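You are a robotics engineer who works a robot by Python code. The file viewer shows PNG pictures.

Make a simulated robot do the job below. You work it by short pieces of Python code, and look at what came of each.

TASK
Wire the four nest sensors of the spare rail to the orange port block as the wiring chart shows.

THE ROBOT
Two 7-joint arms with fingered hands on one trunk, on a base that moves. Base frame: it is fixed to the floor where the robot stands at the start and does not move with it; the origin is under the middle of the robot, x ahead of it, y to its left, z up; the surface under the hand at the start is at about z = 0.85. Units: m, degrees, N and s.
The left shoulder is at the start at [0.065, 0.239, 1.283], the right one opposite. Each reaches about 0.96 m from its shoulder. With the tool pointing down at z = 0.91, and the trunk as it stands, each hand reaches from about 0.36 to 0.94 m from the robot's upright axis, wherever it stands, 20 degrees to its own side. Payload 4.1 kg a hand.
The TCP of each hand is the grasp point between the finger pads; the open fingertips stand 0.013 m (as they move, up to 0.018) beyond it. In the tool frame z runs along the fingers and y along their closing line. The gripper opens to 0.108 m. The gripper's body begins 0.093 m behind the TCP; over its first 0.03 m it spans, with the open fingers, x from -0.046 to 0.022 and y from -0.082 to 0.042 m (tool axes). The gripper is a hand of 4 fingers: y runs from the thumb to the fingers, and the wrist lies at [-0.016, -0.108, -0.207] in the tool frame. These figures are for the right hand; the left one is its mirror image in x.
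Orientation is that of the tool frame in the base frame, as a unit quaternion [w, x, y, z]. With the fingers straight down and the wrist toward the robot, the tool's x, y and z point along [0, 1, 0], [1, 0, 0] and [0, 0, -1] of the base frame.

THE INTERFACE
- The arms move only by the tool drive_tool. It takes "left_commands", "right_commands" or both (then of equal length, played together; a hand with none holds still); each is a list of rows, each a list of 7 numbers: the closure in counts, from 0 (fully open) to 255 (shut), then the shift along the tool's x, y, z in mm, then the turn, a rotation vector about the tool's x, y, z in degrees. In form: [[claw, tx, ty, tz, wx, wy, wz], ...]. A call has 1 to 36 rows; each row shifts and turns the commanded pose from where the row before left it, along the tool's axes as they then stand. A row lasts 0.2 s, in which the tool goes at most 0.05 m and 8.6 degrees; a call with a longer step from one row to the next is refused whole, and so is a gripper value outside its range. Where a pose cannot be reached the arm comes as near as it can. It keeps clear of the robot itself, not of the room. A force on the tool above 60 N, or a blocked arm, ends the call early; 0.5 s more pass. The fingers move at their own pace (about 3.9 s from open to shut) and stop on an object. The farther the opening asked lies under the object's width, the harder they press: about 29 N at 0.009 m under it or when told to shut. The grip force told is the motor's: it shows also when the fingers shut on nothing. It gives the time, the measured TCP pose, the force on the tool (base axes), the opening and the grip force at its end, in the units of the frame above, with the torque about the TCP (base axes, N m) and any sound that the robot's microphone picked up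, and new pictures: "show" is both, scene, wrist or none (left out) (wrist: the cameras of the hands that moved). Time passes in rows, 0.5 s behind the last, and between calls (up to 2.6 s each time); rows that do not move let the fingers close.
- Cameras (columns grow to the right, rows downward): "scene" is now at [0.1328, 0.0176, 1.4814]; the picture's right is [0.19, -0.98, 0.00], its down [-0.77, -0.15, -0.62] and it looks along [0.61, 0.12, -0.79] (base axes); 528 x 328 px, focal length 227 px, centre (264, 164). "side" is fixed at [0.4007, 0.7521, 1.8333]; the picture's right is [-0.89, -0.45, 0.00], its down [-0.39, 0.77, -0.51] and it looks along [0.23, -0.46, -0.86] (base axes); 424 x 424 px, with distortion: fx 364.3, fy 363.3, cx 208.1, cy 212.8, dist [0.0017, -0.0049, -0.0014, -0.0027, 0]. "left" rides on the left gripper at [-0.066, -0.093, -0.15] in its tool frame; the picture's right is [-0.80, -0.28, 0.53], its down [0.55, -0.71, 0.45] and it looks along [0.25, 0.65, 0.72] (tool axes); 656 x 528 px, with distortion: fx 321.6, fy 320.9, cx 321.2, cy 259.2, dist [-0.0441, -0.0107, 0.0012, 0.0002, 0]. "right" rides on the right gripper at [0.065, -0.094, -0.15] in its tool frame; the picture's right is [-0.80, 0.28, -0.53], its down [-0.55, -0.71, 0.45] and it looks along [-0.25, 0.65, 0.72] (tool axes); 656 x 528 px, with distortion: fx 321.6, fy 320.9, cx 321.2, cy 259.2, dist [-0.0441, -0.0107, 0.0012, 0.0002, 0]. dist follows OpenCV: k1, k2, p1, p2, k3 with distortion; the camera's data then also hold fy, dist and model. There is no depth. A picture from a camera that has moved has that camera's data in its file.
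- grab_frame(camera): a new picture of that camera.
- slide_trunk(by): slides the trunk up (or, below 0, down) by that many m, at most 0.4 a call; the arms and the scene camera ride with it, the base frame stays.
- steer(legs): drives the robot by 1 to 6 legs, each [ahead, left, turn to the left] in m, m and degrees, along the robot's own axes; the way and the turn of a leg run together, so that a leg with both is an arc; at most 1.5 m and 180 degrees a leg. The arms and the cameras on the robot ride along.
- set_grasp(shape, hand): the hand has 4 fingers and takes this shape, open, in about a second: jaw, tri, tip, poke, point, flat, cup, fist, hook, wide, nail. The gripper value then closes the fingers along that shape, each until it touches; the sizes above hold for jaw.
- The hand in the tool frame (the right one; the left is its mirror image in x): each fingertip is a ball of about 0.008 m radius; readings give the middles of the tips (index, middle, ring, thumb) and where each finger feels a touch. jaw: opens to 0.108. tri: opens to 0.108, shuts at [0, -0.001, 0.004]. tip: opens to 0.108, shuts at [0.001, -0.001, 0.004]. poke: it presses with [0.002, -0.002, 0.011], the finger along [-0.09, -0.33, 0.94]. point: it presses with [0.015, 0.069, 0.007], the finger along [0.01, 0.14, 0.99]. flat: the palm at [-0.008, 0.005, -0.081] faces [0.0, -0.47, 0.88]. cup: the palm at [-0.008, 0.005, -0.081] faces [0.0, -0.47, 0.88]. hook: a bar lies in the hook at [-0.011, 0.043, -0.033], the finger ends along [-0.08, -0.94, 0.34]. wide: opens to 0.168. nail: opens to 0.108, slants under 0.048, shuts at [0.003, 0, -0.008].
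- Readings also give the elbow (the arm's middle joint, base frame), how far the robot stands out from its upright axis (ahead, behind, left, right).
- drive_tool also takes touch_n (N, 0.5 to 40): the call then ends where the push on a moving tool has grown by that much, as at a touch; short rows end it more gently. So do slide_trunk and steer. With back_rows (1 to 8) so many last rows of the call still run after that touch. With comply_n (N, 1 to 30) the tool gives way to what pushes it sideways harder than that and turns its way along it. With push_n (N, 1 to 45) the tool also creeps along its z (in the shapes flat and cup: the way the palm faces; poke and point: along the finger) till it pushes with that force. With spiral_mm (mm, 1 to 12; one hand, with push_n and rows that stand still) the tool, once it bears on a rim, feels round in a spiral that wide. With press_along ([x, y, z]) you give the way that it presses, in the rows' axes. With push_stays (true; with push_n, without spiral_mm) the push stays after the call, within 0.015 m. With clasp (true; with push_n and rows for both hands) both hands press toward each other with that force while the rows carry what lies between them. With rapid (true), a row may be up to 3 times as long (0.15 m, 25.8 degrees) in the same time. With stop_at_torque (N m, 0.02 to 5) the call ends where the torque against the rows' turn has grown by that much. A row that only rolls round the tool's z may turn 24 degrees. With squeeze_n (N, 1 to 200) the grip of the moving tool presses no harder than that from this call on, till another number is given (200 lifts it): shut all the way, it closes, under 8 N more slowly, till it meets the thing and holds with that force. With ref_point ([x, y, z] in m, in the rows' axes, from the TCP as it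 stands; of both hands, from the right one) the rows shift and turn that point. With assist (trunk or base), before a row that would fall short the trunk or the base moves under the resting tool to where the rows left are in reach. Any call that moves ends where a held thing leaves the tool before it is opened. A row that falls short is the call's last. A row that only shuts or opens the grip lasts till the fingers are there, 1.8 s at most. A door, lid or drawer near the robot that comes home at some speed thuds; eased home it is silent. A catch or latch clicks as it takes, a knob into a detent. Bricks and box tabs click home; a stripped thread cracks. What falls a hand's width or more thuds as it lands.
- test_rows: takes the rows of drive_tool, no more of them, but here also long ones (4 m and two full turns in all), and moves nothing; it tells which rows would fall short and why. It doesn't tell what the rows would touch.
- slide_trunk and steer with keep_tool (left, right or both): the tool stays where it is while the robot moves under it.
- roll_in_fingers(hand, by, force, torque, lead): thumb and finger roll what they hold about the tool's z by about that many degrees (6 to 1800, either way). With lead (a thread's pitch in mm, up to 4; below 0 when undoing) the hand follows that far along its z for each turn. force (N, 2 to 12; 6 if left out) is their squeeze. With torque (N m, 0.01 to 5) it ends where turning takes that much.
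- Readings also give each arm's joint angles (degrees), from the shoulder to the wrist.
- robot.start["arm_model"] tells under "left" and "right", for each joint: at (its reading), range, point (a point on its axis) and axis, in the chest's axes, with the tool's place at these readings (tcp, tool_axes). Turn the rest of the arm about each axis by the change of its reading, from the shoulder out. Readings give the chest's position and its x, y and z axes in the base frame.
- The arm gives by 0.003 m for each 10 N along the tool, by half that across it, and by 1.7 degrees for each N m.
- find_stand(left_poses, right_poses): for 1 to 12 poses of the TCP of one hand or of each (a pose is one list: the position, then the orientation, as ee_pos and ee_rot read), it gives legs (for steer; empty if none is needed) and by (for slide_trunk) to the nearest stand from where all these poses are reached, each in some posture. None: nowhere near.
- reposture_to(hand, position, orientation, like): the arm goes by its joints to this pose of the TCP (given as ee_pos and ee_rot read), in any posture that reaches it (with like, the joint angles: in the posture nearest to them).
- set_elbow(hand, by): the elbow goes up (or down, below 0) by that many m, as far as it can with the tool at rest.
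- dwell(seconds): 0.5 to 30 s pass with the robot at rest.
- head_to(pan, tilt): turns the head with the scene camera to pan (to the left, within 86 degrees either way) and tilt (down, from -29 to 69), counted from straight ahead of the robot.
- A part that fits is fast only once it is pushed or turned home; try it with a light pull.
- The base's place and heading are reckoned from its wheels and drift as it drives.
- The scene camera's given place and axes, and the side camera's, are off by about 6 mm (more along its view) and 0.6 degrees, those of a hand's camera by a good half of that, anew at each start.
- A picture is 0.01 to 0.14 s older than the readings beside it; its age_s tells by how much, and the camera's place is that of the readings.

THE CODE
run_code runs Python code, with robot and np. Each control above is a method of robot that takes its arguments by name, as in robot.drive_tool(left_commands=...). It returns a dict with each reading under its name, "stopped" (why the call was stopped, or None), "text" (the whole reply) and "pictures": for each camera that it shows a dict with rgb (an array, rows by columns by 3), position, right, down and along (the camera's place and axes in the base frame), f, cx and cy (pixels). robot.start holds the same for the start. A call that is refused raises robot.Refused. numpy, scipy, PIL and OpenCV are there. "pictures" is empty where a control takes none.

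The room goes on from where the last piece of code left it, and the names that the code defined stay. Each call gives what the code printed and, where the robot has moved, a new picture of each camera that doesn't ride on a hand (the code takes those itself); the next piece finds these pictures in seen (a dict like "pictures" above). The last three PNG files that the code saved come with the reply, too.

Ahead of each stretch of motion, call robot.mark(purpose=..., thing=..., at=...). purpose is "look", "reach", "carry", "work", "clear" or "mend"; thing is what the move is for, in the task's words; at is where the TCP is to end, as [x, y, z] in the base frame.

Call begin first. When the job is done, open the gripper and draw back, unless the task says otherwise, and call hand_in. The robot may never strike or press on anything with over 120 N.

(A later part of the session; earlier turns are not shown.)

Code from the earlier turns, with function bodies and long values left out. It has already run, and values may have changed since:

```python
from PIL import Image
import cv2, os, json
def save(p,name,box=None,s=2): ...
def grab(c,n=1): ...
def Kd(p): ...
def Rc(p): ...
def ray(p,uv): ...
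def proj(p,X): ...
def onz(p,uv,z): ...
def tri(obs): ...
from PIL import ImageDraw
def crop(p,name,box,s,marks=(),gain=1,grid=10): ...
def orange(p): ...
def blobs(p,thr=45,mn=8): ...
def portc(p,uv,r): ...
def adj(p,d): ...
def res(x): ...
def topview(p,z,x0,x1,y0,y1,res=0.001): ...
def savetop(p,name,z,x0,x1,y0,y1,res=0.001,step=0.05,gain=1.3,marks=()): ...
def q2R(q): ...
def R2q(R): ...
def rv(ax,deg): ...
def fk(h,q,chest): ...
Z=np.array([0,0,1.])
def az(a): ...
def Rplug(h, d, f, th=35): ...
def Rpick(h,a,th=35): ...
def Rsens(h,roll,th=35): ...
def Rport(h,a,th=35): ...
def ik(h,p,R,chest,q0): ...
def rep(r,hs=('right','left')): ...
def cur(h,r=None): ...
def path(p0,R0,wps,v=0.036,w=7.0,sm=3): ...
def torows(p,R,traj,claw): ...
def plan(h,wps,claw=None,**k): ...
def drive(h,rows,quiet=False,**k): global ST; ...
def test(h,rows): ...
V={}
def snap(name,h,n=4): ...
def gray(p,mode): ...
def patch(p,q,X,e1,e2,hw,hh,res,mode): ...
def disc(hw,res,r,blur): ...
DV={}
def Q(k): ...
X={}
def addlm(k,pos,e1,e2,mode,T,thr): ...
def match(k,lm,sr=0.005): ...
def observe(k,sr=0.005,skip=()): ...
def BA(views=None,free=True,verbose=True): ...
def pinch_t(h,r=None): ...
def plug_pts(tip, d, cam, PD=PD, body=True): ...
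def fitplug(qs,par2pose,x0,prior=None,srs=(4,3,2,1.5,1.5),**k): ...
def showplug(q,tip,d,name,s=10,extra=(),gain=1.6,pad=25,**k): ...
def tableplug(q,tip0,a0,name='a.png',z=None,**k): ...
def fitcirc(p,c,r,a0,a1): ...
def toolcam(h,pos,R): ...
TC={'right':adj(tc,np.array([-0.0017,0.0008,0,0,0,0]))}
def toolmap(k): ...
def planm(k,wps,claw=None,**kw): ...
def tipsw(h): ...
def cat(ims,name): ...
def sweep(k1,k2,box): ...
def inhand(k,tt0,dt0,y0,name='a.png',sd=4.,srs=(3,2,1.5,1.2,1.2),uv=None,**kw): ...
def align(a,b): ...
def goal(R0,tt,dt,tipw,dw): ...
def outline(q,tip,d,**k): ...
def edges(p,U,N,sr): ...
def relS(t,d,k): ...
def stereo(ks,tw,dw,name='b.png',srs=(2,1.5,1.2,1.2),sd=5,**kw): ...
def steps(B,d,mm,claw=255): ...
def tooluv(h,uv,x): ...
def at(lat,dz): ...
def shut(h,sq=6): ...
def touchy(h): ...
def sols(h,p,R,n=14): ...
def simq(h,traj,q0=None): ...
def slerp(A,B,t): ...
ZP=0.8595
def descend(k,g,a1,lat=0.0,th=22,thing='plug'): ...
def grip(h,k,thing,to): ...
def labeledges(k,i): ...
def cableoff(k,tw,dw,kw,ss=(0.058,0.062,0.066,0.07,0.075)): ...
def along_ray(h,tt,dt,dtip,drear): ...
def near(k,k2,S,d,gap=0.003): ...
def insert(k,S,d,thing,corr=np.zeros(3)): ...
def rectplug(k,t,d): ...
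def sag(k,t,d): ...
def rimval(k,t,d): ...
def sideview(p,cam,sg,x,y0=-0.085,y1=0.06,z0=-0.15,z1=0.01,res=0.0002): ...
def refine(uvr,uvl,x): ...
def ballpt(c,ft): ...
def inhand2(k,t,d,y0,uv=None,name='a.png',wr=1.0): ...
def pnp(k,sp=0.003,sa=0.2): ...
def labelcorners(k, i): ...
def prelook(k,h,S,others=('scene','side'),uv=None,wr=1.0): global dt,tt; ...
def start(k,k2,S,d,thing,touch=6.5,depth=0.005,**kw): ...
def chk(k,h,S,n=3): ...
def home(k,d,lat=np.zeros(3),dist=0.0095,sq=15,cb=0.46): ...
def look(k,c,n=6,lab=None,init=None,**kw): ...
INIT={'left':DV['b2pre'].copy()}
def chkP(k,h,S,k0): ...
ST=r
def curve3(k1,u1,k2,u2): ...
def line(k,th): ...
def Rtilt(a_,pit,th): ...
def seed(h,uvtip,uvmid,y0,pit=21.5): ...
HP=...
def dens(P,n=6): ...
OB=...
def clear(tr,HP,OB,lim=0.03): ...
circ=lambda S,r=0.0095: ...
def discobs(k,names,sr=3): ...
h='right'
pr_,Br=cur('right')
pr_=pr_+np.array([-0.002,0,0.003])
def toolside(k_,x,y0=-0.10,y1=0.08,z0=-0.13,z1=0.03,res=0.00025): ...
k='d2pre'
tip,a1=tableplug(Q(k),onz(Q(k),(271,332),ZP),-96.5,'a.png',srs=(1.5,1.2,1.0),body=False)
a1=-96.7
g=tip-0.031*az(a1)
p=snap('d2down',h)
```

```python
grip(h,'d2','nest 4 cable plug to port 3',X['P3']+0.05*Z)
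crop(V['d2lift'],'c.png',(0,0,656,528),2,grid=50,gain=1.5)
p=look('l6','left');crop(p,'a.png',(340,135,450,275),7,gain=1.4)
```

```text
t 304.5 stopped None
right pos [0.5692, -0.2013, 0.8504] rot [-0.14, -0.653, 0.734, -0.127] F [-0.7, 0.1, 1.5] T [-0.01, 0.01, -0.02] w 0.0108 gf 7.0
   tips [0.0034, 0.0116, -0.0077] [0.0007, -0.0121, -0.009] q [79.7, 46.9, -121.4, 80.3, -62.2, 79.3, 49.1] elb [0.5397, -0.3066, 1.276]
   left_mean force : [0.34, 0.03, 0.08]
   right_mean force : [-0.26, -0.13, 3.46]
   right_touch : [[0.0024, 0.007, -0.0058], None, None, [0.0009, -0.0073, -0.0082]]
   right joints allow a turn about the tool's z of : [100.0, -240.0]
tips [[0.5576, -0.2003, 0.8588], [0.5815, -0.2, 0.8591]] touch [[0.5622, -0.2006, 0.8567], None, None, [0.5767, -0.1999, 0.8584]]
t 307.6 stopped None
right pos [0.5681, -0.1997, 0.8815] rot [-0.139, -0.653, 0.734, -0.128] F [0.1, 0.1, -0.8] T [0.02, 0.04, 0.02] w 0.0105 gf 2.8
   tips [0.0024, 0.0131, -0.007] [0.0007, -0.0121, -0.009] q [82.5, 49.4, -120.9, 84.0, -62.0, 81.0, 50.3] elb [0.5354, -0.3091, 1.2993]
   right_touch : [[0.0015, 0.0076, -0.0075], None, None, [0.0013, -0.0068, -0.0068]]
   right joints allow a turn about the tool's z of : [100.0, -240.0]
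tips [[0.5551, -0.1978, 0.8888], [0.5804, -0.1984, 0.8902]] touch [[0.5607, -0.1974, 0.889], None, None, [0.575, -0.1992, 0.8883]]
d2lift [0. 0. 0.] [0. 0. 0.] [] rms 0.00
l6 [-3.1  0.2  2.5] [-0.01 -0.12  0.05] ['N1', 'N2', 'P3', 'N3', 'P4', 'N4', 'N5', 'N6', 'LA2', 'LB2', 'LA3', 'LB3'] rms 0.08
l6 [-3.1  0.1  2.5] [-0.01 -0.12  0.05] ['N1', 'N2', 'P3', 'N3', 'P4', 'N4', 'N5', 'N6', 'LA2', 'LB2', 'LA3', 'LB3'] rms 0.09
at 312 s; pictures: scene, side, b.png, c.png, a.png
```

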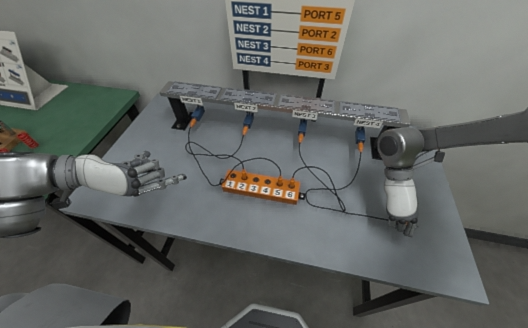

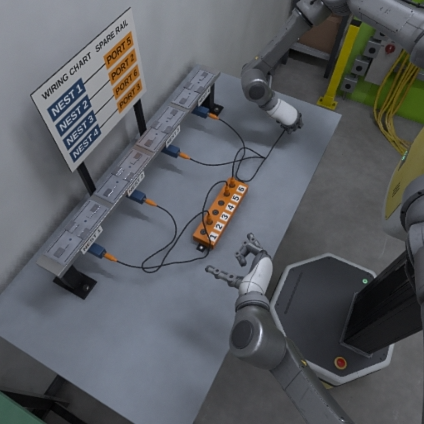

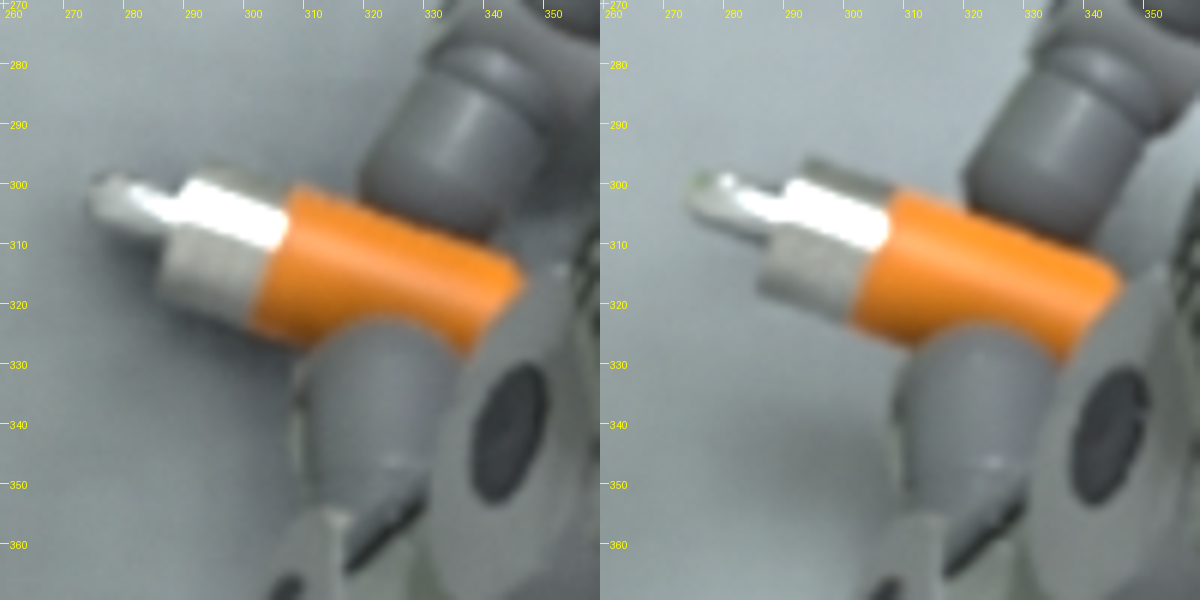

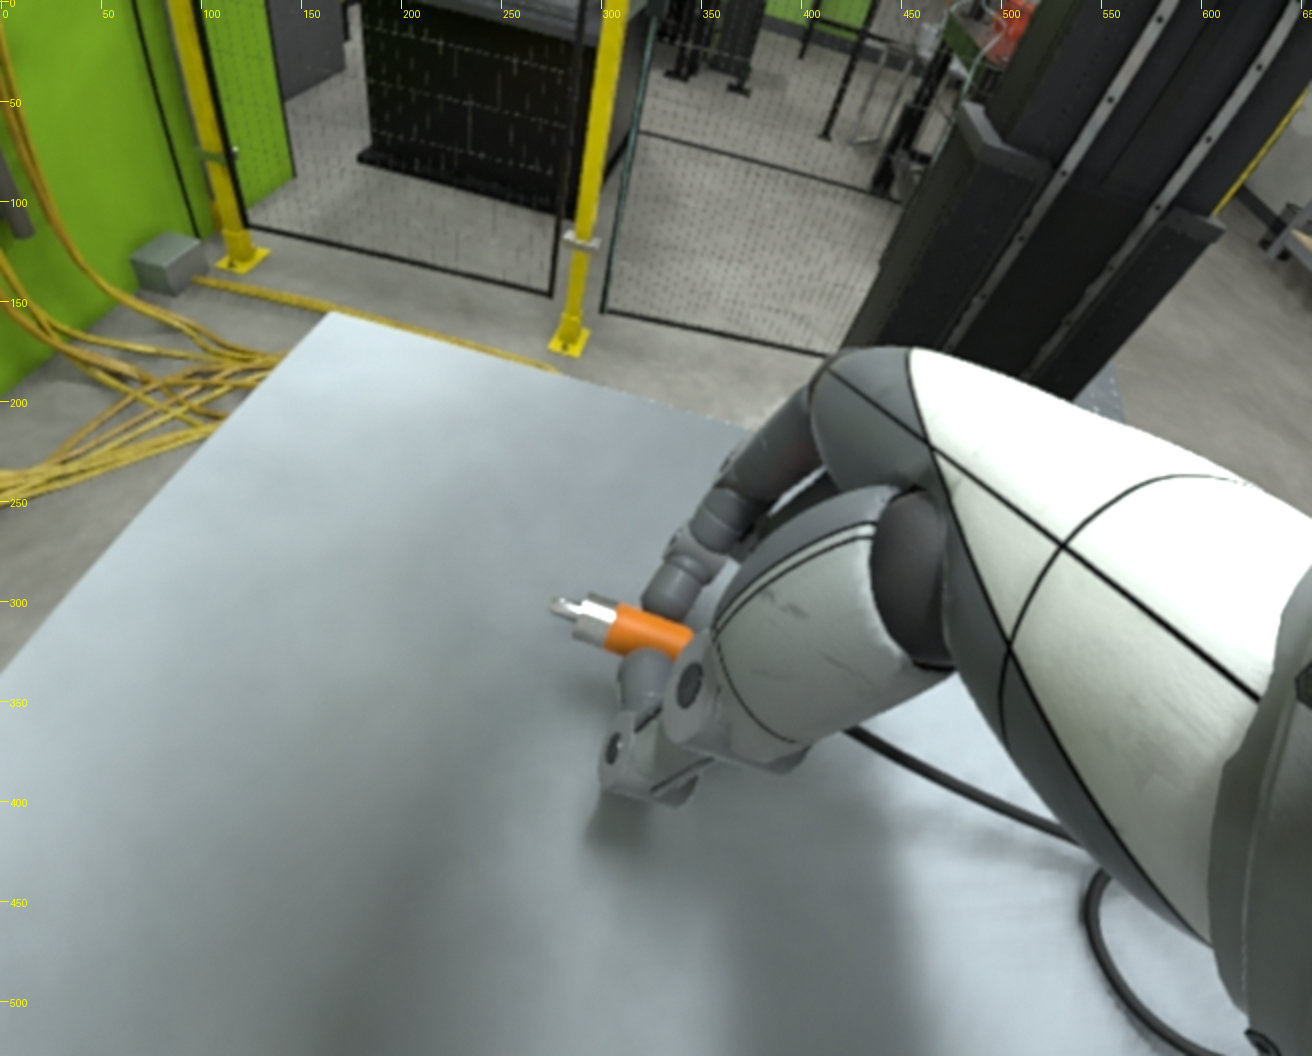

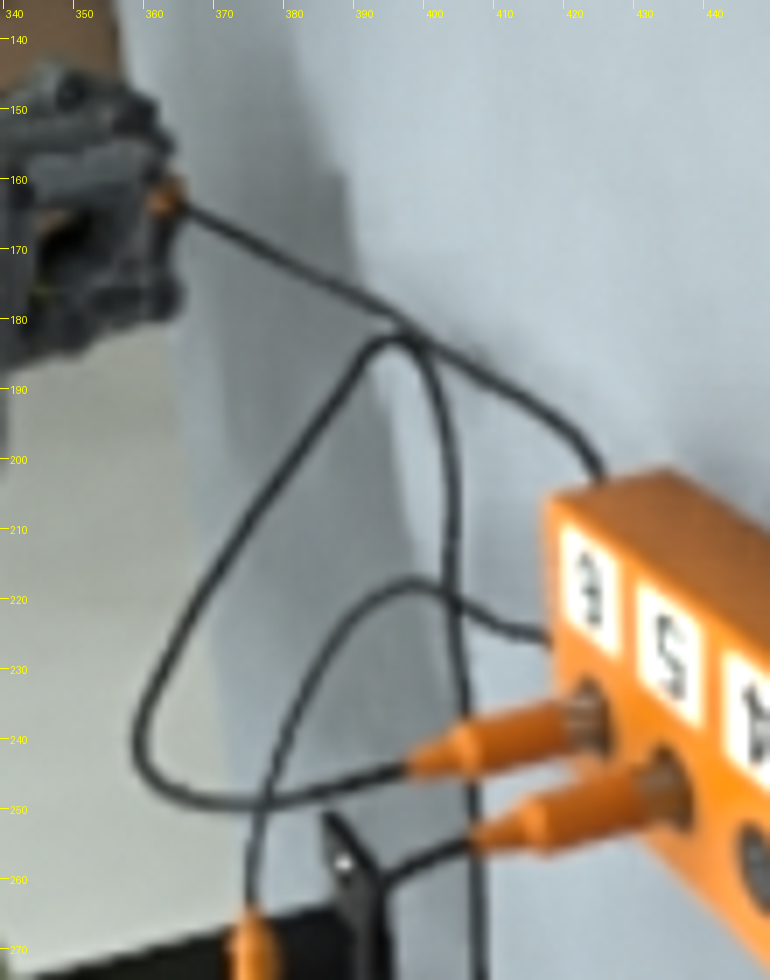

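```python
tt,dt=seed(h,(273.5,301.3),(322,318.5),0.0007);tt,dt=inhand('d2lift',tt,dt,0.0007,sd=1,name='a.png',srs=(1.5,1.2,1.0))
look('s14','scene',6)
archC=curve3('s14',[(292.5,175),(295,170.5),(301,167),(309,166),(318,168),(326,173),(331,181),(334,191),(337,201),(340,209)],'l6',[(397,244),(387,247.5),(377,249.3),(368,249),(361,246),(359,240),(361,233),(366,224),(374,210),(384,195),(392,185),(396,182.5)])
HPR={n:(np.array(p_)*[-1,1,1],r) for n,(p_,r) in HP.items()};HPR['tip']=(tt,0.003);HPR['thenar']=(np.array([0,-0.035,-0.06]),0.016);HPR['thumbk']=(np.array([0,-0.038,-0.011]),0.011);HPR['cam']=(TC['right']['position'],0.025)
OB2={'P2':OB['P2'],'C':dens([X['P6']]+list(archC)),'A':dens([X['P5'],[0.638,0.16,0.93],[0.645,0.162,0.948],[0.657,0.172,0.957],[0.665,0.19,0.962],[0.668,0.22,0.96],[0.668,0.25,0.945],[0.663,0.28,0.924]])}
a,B=toolmap('d2lift');tp,Rf=goal(Rport(h,22,22),tt,dt,X['P3']+0.020*Z,-Z)
wps=[(np.array([0.545,-0.15,0.955]),slerp(B,Rf,0.28)),(np.array([0.51,0.0,0.985]),slerp(B,Rf,0.7)),(np.array([0.53,0.15,0.97]),Rf),(tp-0.07*az(22)+0.008*Z,Rf),(tp,Rf,0.014)]
tr=path(a,B,wps,v=0.022,w=6.5);clear(tr+[(tp-0.029*Z,Rf)],HPR,OB2);rows=torows(a,B,tr,255);test(h,rows);simq(h,tr)
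```

```text
axis pt [ 0.0034  0.0007 -0.0049]
in hand tip [0.0293 0.0002 0.0059] d [ 0.932 -0.016  0.362] pitch 21.2 yaw -0.9 s 0.0309 axis off [-0.0011  0.0002  0.0028] rms 0.19
(292.5, 175) [0.636 0.122 0.939] 0.1
(295, 170.5) [0.639 0.117 0.96 ] 0.1
(301, 167) [0.643 0.102 0.974] 1.3
(309, 166) [0.655 0.079 0.969] 1.1
(318, 168) [0.675 0.05  0.941] 0.0
(326, 173) [0.642 0.03  0.965] 0.0
(331, 181) [0.631 0.012 0.946] 0.2
(334, 191) [ 0.613 -0.001  0.924] 0.1
(337, 201) [ 0.597 -0.015  0.9  ] 0.1
(340, 209) [ 0.586 -0.029  0.876] 0.1
thumbk A clear 0.020 at row 30 [0.648 0.197 0.937]
thenar A clear 0.025 at row 31 [0.604 0.183 0.925]
idxDIP P2 clear 0.023 at row 31 [0.611 0.259 0.905]
ringPIP P2 clear 0.027 at row 31 [0.61  0.26  0.945]
31 rows: every row is in reach
right fingertips at the last pose, as now bent (base frame): [[0.63, 0.245, 0.93], [0.597, 0.214, 0.959], [0.597, 0.21, 0.979], [0.639, 0.221, 0.932]]
   q [  40.   30.  -62.  107. -160.   25.  135.] elb,wr [[0.45, -0.26, 1.04], [0.51, 0.06, 1.02]] min elbow z 1.02
at 317 s; pictures: scene, side, a.png
```

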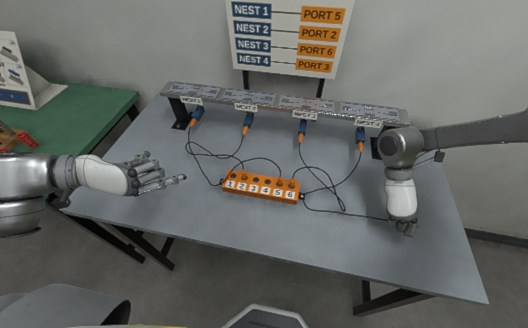

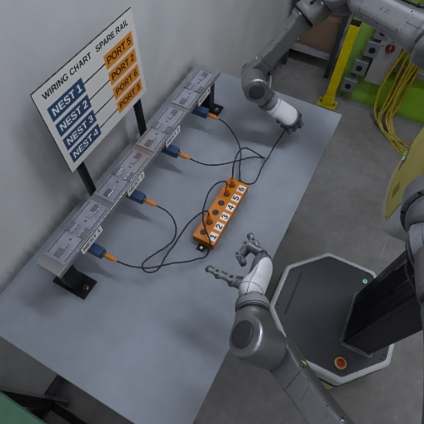

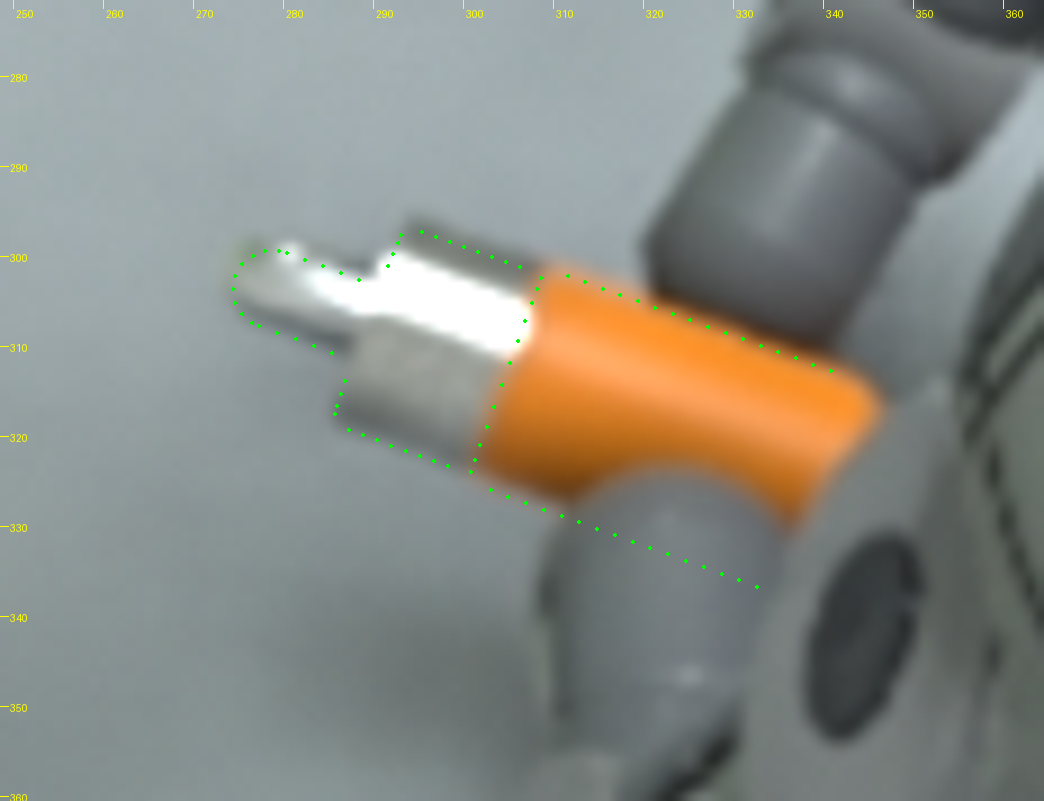

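```python
t_=test(h,rows+steps(Rf,-Z,[31]))
if t_.startswith('every'):
    robot.mark(purpose='carry',thing='nest 4 cable plug to port 3',at=list(map(float,tp)))
    drive(h,planm('d2lift',wps[:4],v=0.022,w=6.5),squeeze_n=13);tipsw(h)
    INIT['right']=DV.get('c2pre');INIT['left']=DV['l6'].copy()
    p=look('p3m',h);crop(p,'c.png',(0,0,656,528),2,grid=50,gain=1.5)
    p=look('p3mL','left');crop(p,'a.png',(330,120,570,360),4,gain=1.4)
```

```text
32 rows: every row is in reach
right fingertips at the last pose, as now bent (base frame): [[0.63, 0.245, 0.899], [0.597, 0.214, 0.928], [0.597, 0.21, 0.948], [0.639, 0.221, 0.901]]
t 324.5 stopped None
right pos [0.5763, 0.2102, 0.9359] rot [0.551, -0.154, 0.812, 0.113] F [-0.1, -0.3, -0.1] T [-0.05, 0.01, -0.01] w 0.0087 gf 12.9
   tips [0.0036, 0.0112, -0.0082] [0.0016, -0.0111, -0.0085] q [19.8, 27.4, -48.3, 117.5, -148.7, 32.5, 106.8] elb [0.3381, -0.272, 0.963]
   right_touch : [[0.0032, 0.0082, -0.0061], None, None, [0.0013, -0.0061, -0.0084]]
   right joints allow a turn about the tool's z of : [120.0, -170.0]
tips [[0.5638, 0.2172, 0.9357], [0.5726, 0.1967, 0.9374]] touch [[0.5669, 0.2152, 0.9353], None, None, [0.5709, 0.2014, 0.9377]]
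p3m [ 0.6 -2.3  0.2] [ 0.09 -0.04 -0.13] ['P3', 'N3', 'P4', 'N4', 'N5', 'N6'] rms 0.16
p3m [ 0.8 -2.5  0.1] [ 0.13 -0.01 -0.1 ] ['P3', 'N3', 'P4', 'N4', 'N5', 'N6'] rms 0.16
p3mL [-2.9  0.1  2.6] [-0.01 -0.09  0.05] ['N1', 'N2', 'P3', 'N3', 'P4', 'N4', 'LA2', 'LB2', 'LA3', 'LB3'] rms 0.09
p3mL [-2.9  0.1  2.6] [-0.   -0.1   0.05] ['N1', 'N2', 'P3', 'N3', 'P4', 'N4', 'LA2', 'LB2', 'LA3', 'LB3'] rms 0.09
at 329 s; pictures: scene, side, c.png, a.png
```

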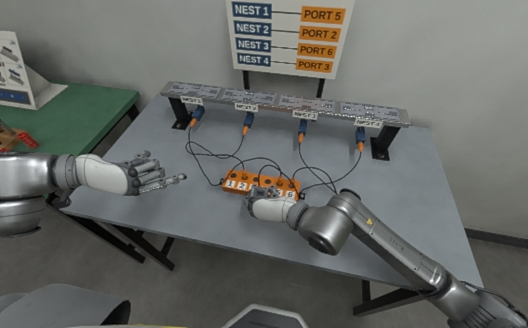

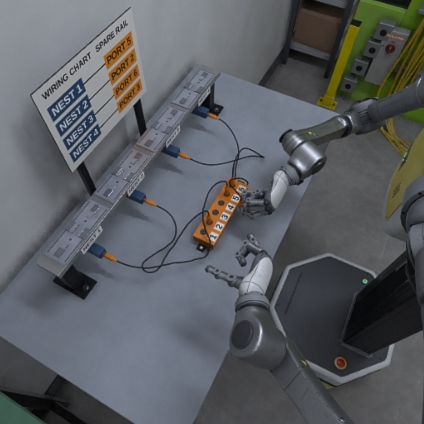

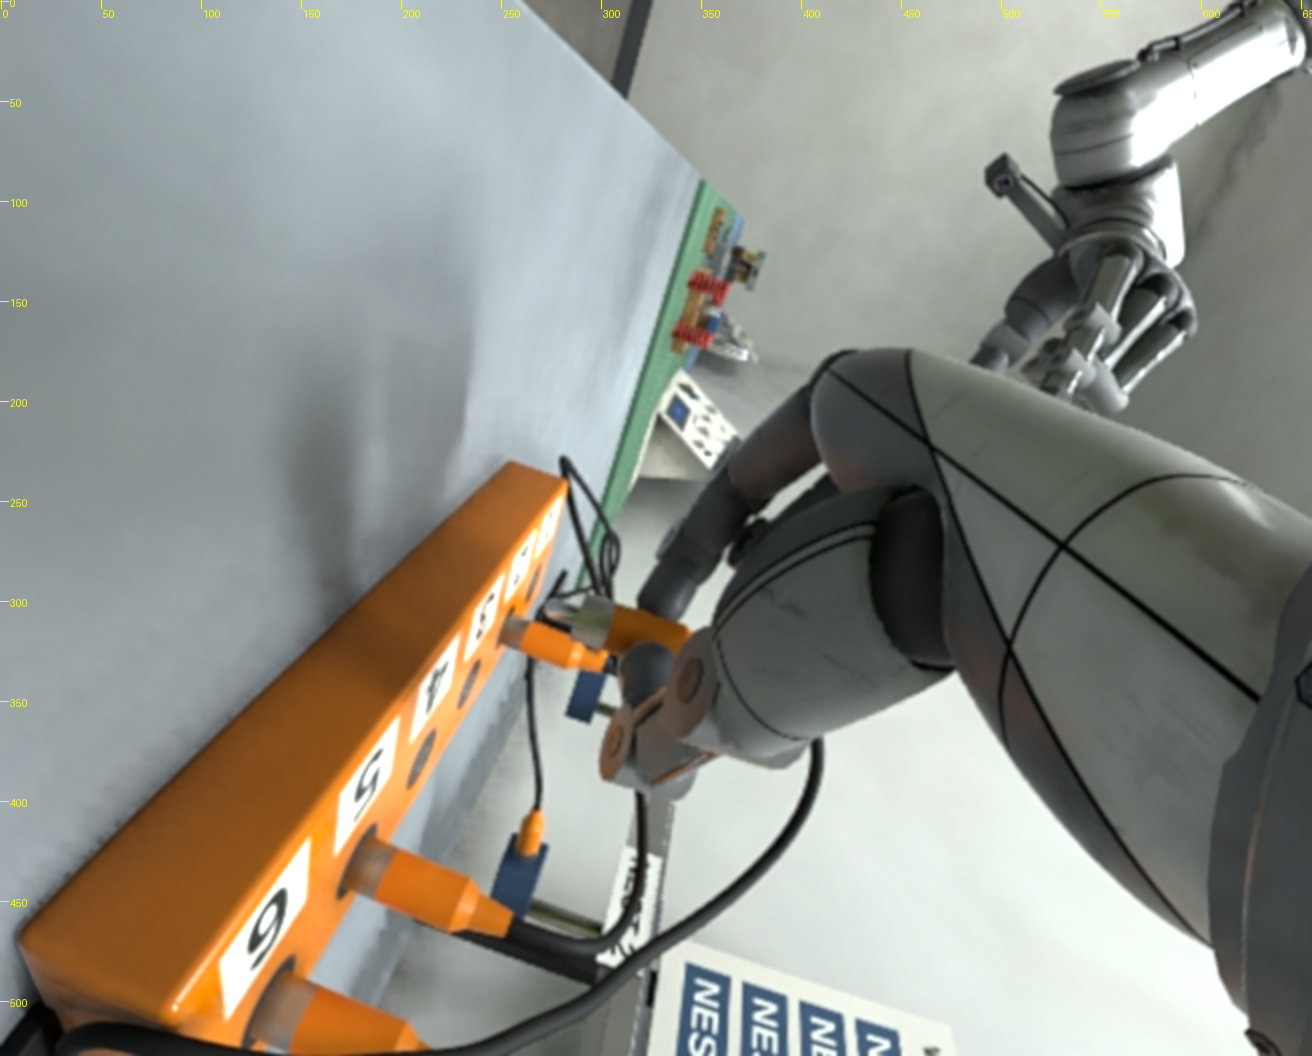

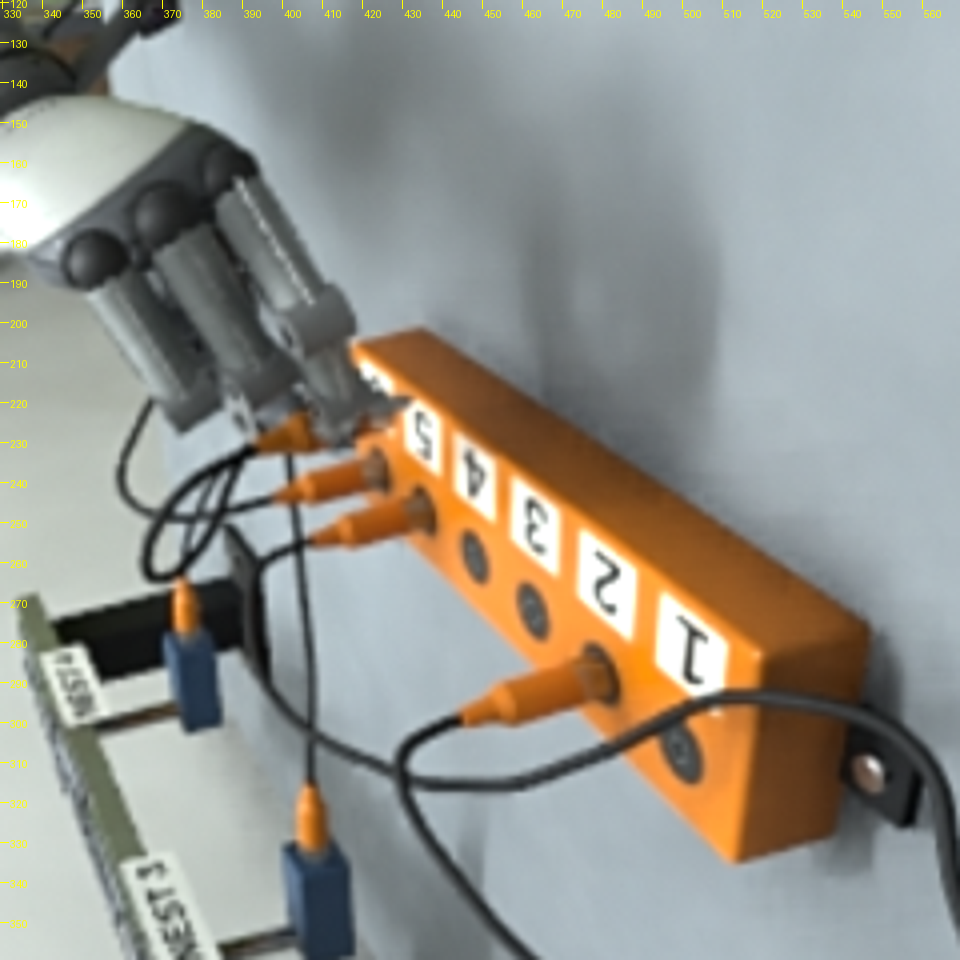

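```python
k='p3m';a,B=toolmap(k);print((a-cur(h)[0])*1000);tw=a+B@tt;dw=B@dt;relS(tw,dw,'P3')
cat([showplug(Q(k),tw,dw,None,s=9,pad=10,gain=1.8),showplug(Q('p3mL'),tw,dw,None,s=14,pad=10,gain=1.6,extra=[proj(Q('p3mL'),tw-s_*dw) for s_ in(0.05,0.055,0.06)])],'a.png');rimval(k,tt,dt)
```

```text
[-2.56437817 -2.91020212  2.68182228]
tip rel P3 (along,left,up) mm [-68.89 -30.86  25.41] dir [-0.007 -0.003 -1.   ]
   rim 0.106 (less bias 0.056) model -0.006 res 0.055
at 329 s; pictures: a.png
```

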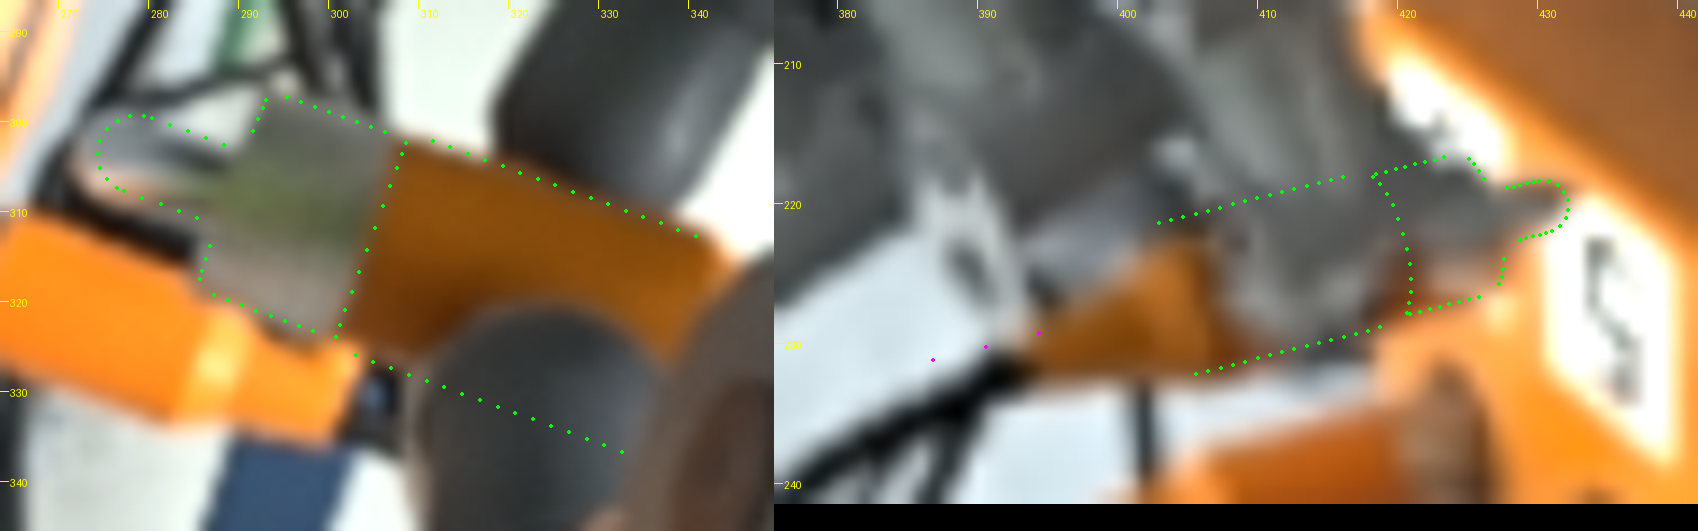

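```python
tt,dt=seed(h,(272.5,302.5),(322,318.5),0.0007,21.2);tt,dt=along_ray(h,tt,dt,0.0,-0.0018);print(tt,dt)
tp,Rf=goal(B,tt,dt,X['P3']+0.016*Z,-Z)
drive(h,planm(k,[(tp-0.02*az(22)+0.005*Z,Rf),(tp,Rf,0.008)],v=0.014,sm=2));tipsw(h)
INIT['right']=DV['p3m'].copy()
k='p3a';p=look(k,h);crop(p,'c.png',(0,0,656,528),2,grid=0,gain=1.5);look('p3aL','left')
a,B=toolmap(k);print((a-cur(h)[0])*1000);tw=a+B@tt;dw=B@dt;relS(tw,dw,'P3')
cat([showplug(Q(k),tw,dw,None,s=7,pad=10,gain=1.6,extra=circ('P3')),showplug(Q('p3aL'),tw,dw,None,s=12,pad=10,gain=1.6,extra=[proj(Q('p3aL'),tw-s_*dw) for s_ in(0.05,0.055,0.06)]+[proj(Q('p3aL'),X['P3'])])],'a.png')
```

```text
axis pt [ 0.0034  0.0007 -0.0049]
[ 0.03039156 -0.000924    0.00557665] [ 0.93869611 -0.07074909  0.33740803]
t 333.1 stopped None
right pos [0.6462, 0.2393, 0.9295] rot [0.56, -0.135, 0.806, 0.138] F [0.2, 0.6, 0.0] T [0.03, 0.02, -0.02] w 0.0087 gf 13.2
   tips [0.0025, 0.0124, -0.008] [0.0018, -0.012, -0.0088] q [29.0, 25.4, -51.9, 102.7, -141.8, 20.6, 105.6] elb [0.3949, -0.2555, 0.9875]
   right_touch : [[0.0015, 0.0077, -0.0065], None, None, [0.0008, -0.0061, -0.0088]]
   right joints allow a turn about the tool's z of : [110.0, -180.0]
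tips [[0.6338, 0.2476, 0.9307], [0.6424, 0.2248, 0.9299]] touch [[0.6372, 0.2439, 0.9308], None, None, [0.6406, 0.2303, 0.9313]]
p3a [ 0.9 -1.2 -0.1] [ 0.11  0.   -0.03] ['N5', 'LA2'] rms 0.01
p3a [ 0.9 -1.2 -0.1] [ 0.11  0.   -0.03] ['N5', 'LA2'] rms 0.01
p3aL [-3.  -0.1  2.6] [ 0.01 -0.12  0.03] ['N1', 'N2', 'P3', 'N3', 'N4', 'N5', 'N6', 'LA2', 'LB2', 'LA3', 'LB3'] rms 0.09
p3aL [-3.  -0.   2.6] [ 0.01 -0.12  0.03] ['N1', 'N2', 'P3', 'N3', 'N4', 'N5', 'N6', 'LA2', 'LB2', 'LA3', 'LB3'] rms 0.08
[-2.52364971 -2.84370277  0.56561856]
tip rel P3 (along,left,up) mm [ 0.44  0.46 15.8 ] dir [ 0.001  0.002 -1.   ]
at 338 s; pictures: scene, side, c.png, a.png
```

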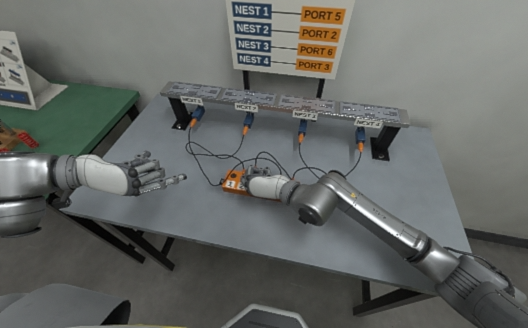

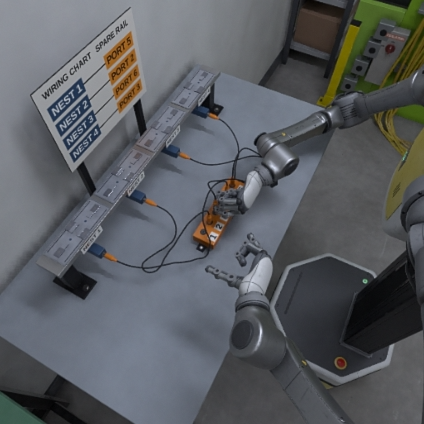

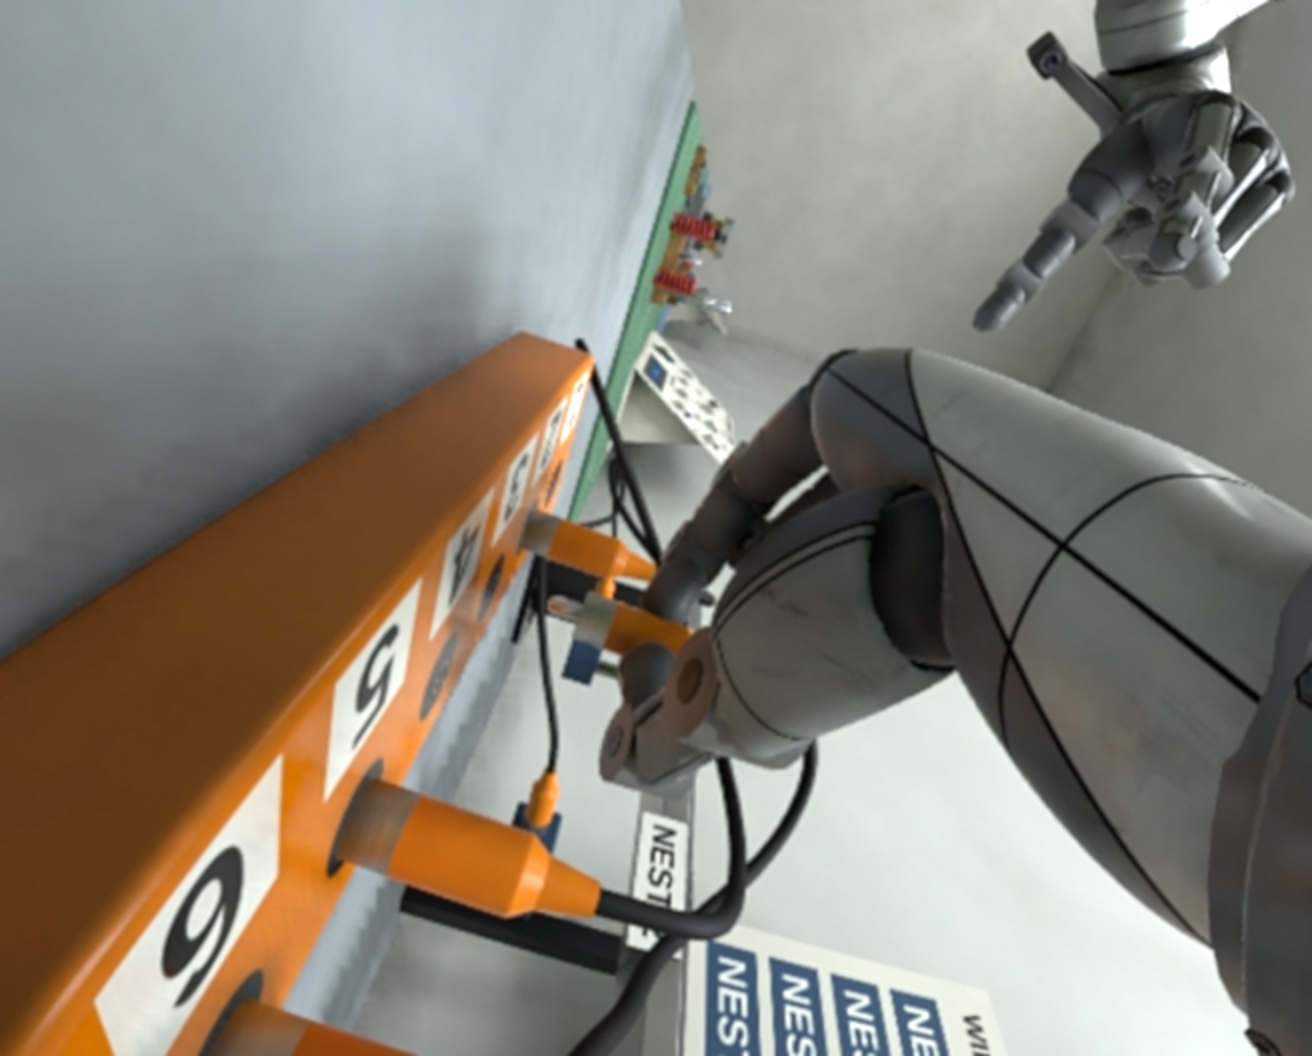

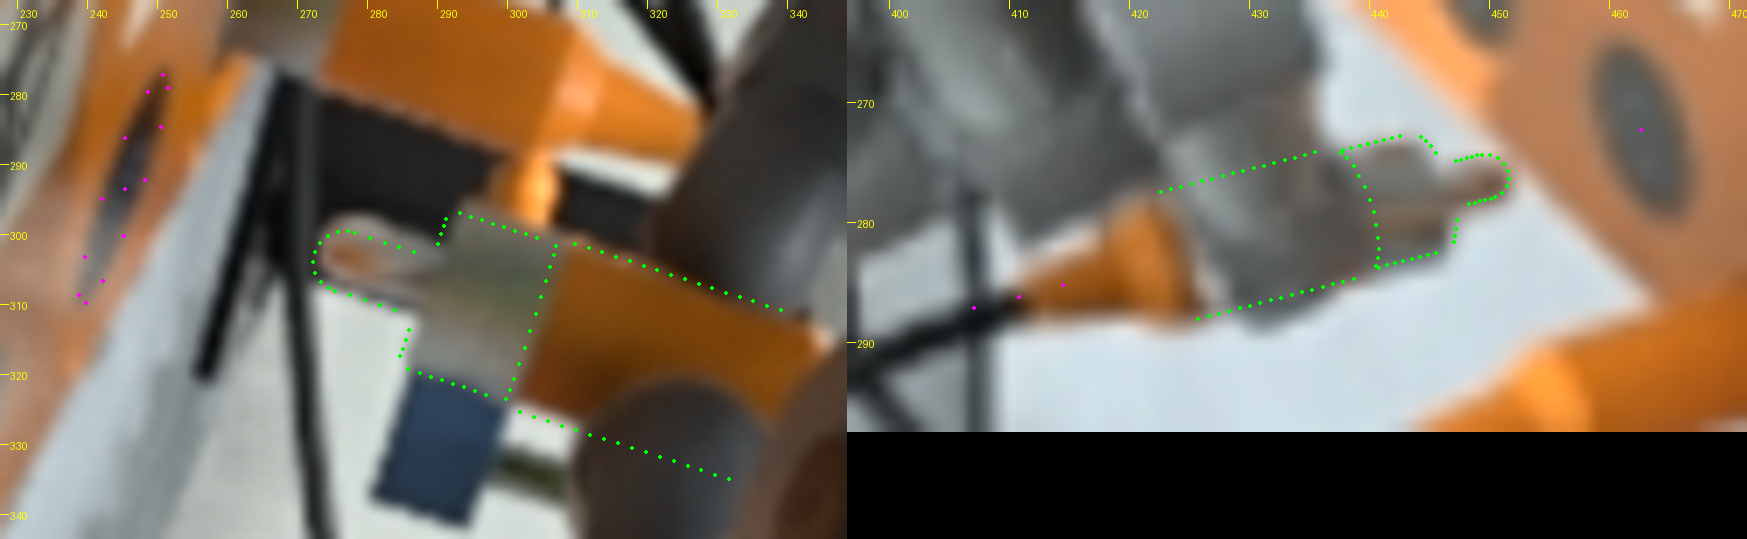

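```python
lat=np.array([-0.0006,-0.0007,0]);print('cam end',a-0.026*Z+B@TC[h]['position'])
robot.mark(purpose='work',thing='press nest 4 cable plug into port 3',at=list(map(float,a-0.0255*Z)))
drive(h,planm(k,[(a+lat-0.011*Z,B,0.004),(a+lat-0.0145*Z,B,0.002),(a+lat-0.0208*Z,B,0.0009)],sm=1)+[[255,0,0,0,0,0,0]]*2,touch_n=5.5);tipsw(h)
chkP('p3c',h,'P3','p3a');p=snap('p3cL','left',4);crop(p,'b.png',(420,250,490,300),14,gain=1.5,marks=[proj(Q('p3aL'),X['P3'])])
```

```text
cam end [0.52809837 0.09082669 0.88432113]
t 341.9 stopped None
right pos [0.6459, 0.2377, 0.9104] rot [0.561, -0.134, 0.805, 0.138] F [-0.3, -1.4, 4.3] T [-0.01, 0.02, -0.01] w 0.0087 gf 12.7
   tips [0.0025, 0.0124, -0.008] [0.0018, -0.012, -0.0088] q [29.3, 25.8, -54.1, 100.4, -142.5, 17.3, 106.4] elb [0.3962, -0.2539, 0.9854]
   left_mean force : [0.32, -0.02, 0.13]
   right_mean force : [0.1, -1.03, 3.94]
   right_touch : [[0.0024, 0.0072, -0.0064], None, None, [0.0011, -0.0061, -0.0071]]
   right joints allow a turn about the tool's z of : [120.0, -180.0]
tips [[0.6335, 0.246, 0.9116], [0.6421, 0.2232, 0.9108]] touch [[0.6369, 0.2418, 0.9108], None, None, [0.6416, 0.2293, 0.9113]]
tip rel P3 (along,left,up) mm [-0.2  -0.13 -3.07] dir [ 0.003  0.003 -1.   ]
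at 345 s; pictures: scene, side, a.png, b.png
```

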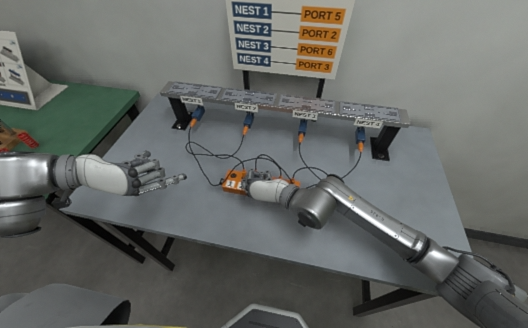

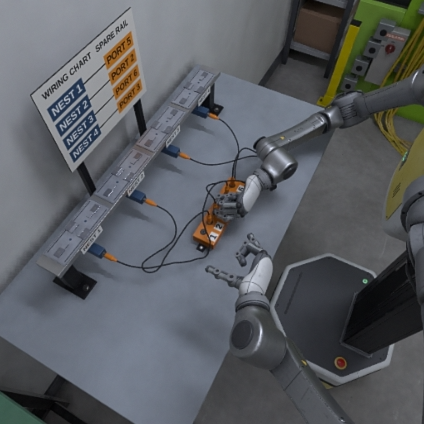

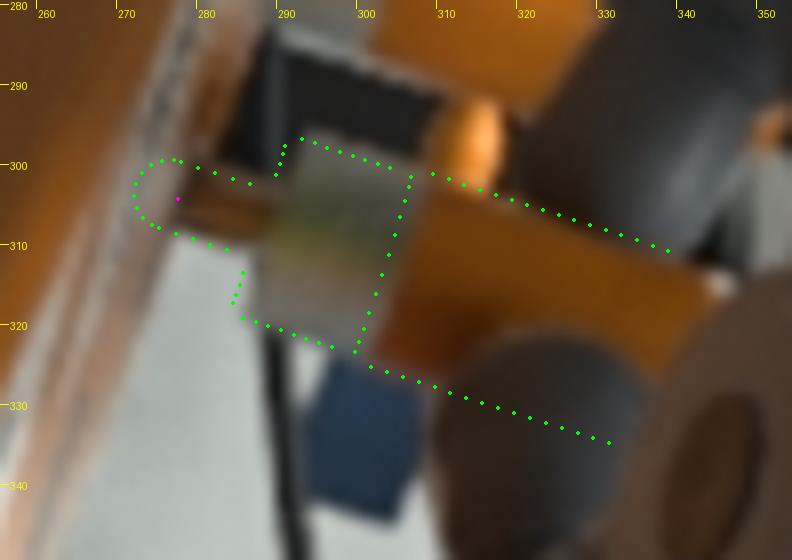

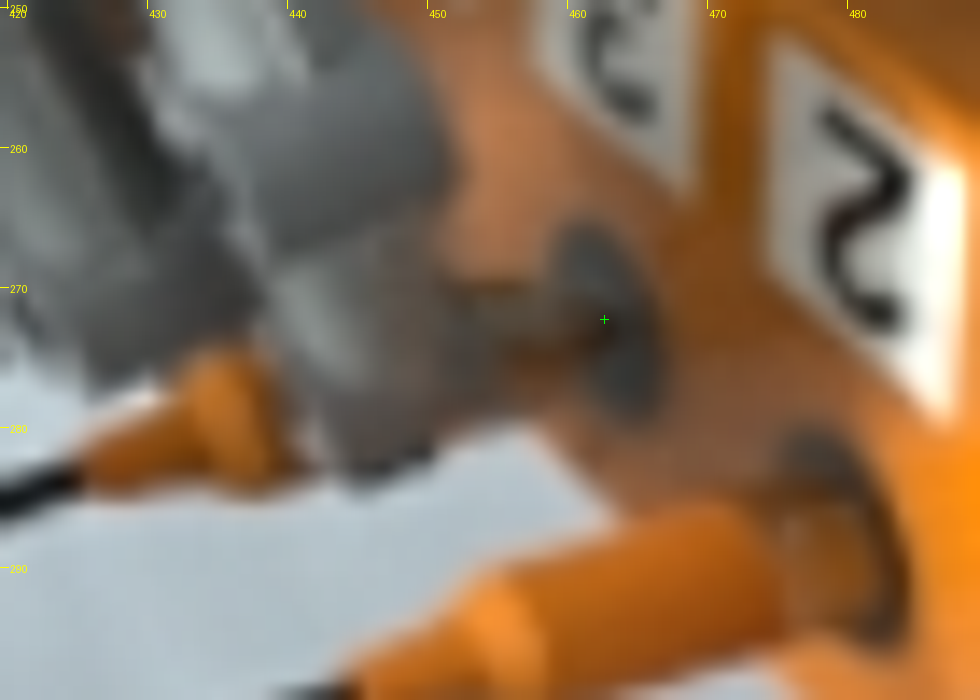

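```python
ok=home('p3c',-Z,np.array([0,-0.0003,0]),dist=0.009,sq=22,cb=0.41);print(ok)
chkP('p3d',h,'P3','p3a');p=snap('p3dL','left',4);crop(p,'b.png',(340,190,520,340),6,gain=1.5)
crop(V['p3d'],'c.png',(0,0,656,528),2,grid=0,gain=1.5)
```

```text
t 349.8 stopped None
right pos [0.6447, 0.2378, 0.9027] rot [0.561, -0.136, 0.804, 0.14] F [-0.6, -1.4, 8.8] T [-0.03, 0.05, -0.02] w 0.0079 gf 22.1
   tips [0.003, 0.0113, -0.0078] [0.0018, -0.012, -0.0088] q [29.2, 25.8, -54.9, 99.3, -142.3, 15.8, 105.9] elb [0.3959, -0.2531, 0.9876]
   right_touch : [[0.002, 0.0075, -0.0068], None, None, [0.0009, -0.006, -0.0069]]
   right joints allow a turn about the tool's z of : [120.0, -180.0]
   heard : snap
tips [[0.6327, 0.2451, 0.9033], [0.641, 0.2233, 0.903]] touch [[0.6353, 0.242, 0.9036], None, None, [0.6407, 0.2296, 0.9037]]
t 351.9 stopped None
right pos [0.6447, 0.2382, 0.9048] rot [0.561, -0.136, 0.805, 0.139] F [-0.8, 0.7, 0.2] T [0.03, 0.01, -0.01] w 0.0079 gf 21.5
   tips [0.003, 0.0113, -0.0078] [0.0024, -0.0111, -0.0086] q [28.9, 25.7, -54.5, 99.7, -142.3, 16.3, 105.7] elb [0.3919, -0.2534, 0.9888]
   left_mean force : [-0.17, 0.26, -0.3]
   right_mean force : [-0.9, 0.97, 0.03]
   right_touch : [[0.0037, 0.0073, -0.0066], None, None, [0.0012, -0.0063, -0.0068]]
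   right joints allow a turn about the tool's z of : [120.0, -180.0]
True
tip rel P3 (along,left,up) mm [-1.54 -0.16 -8.65] dir [ 0.001  0.003 -1.   ]
at 355 s; pictures: scene, side, a.png, b.png, c.png
```

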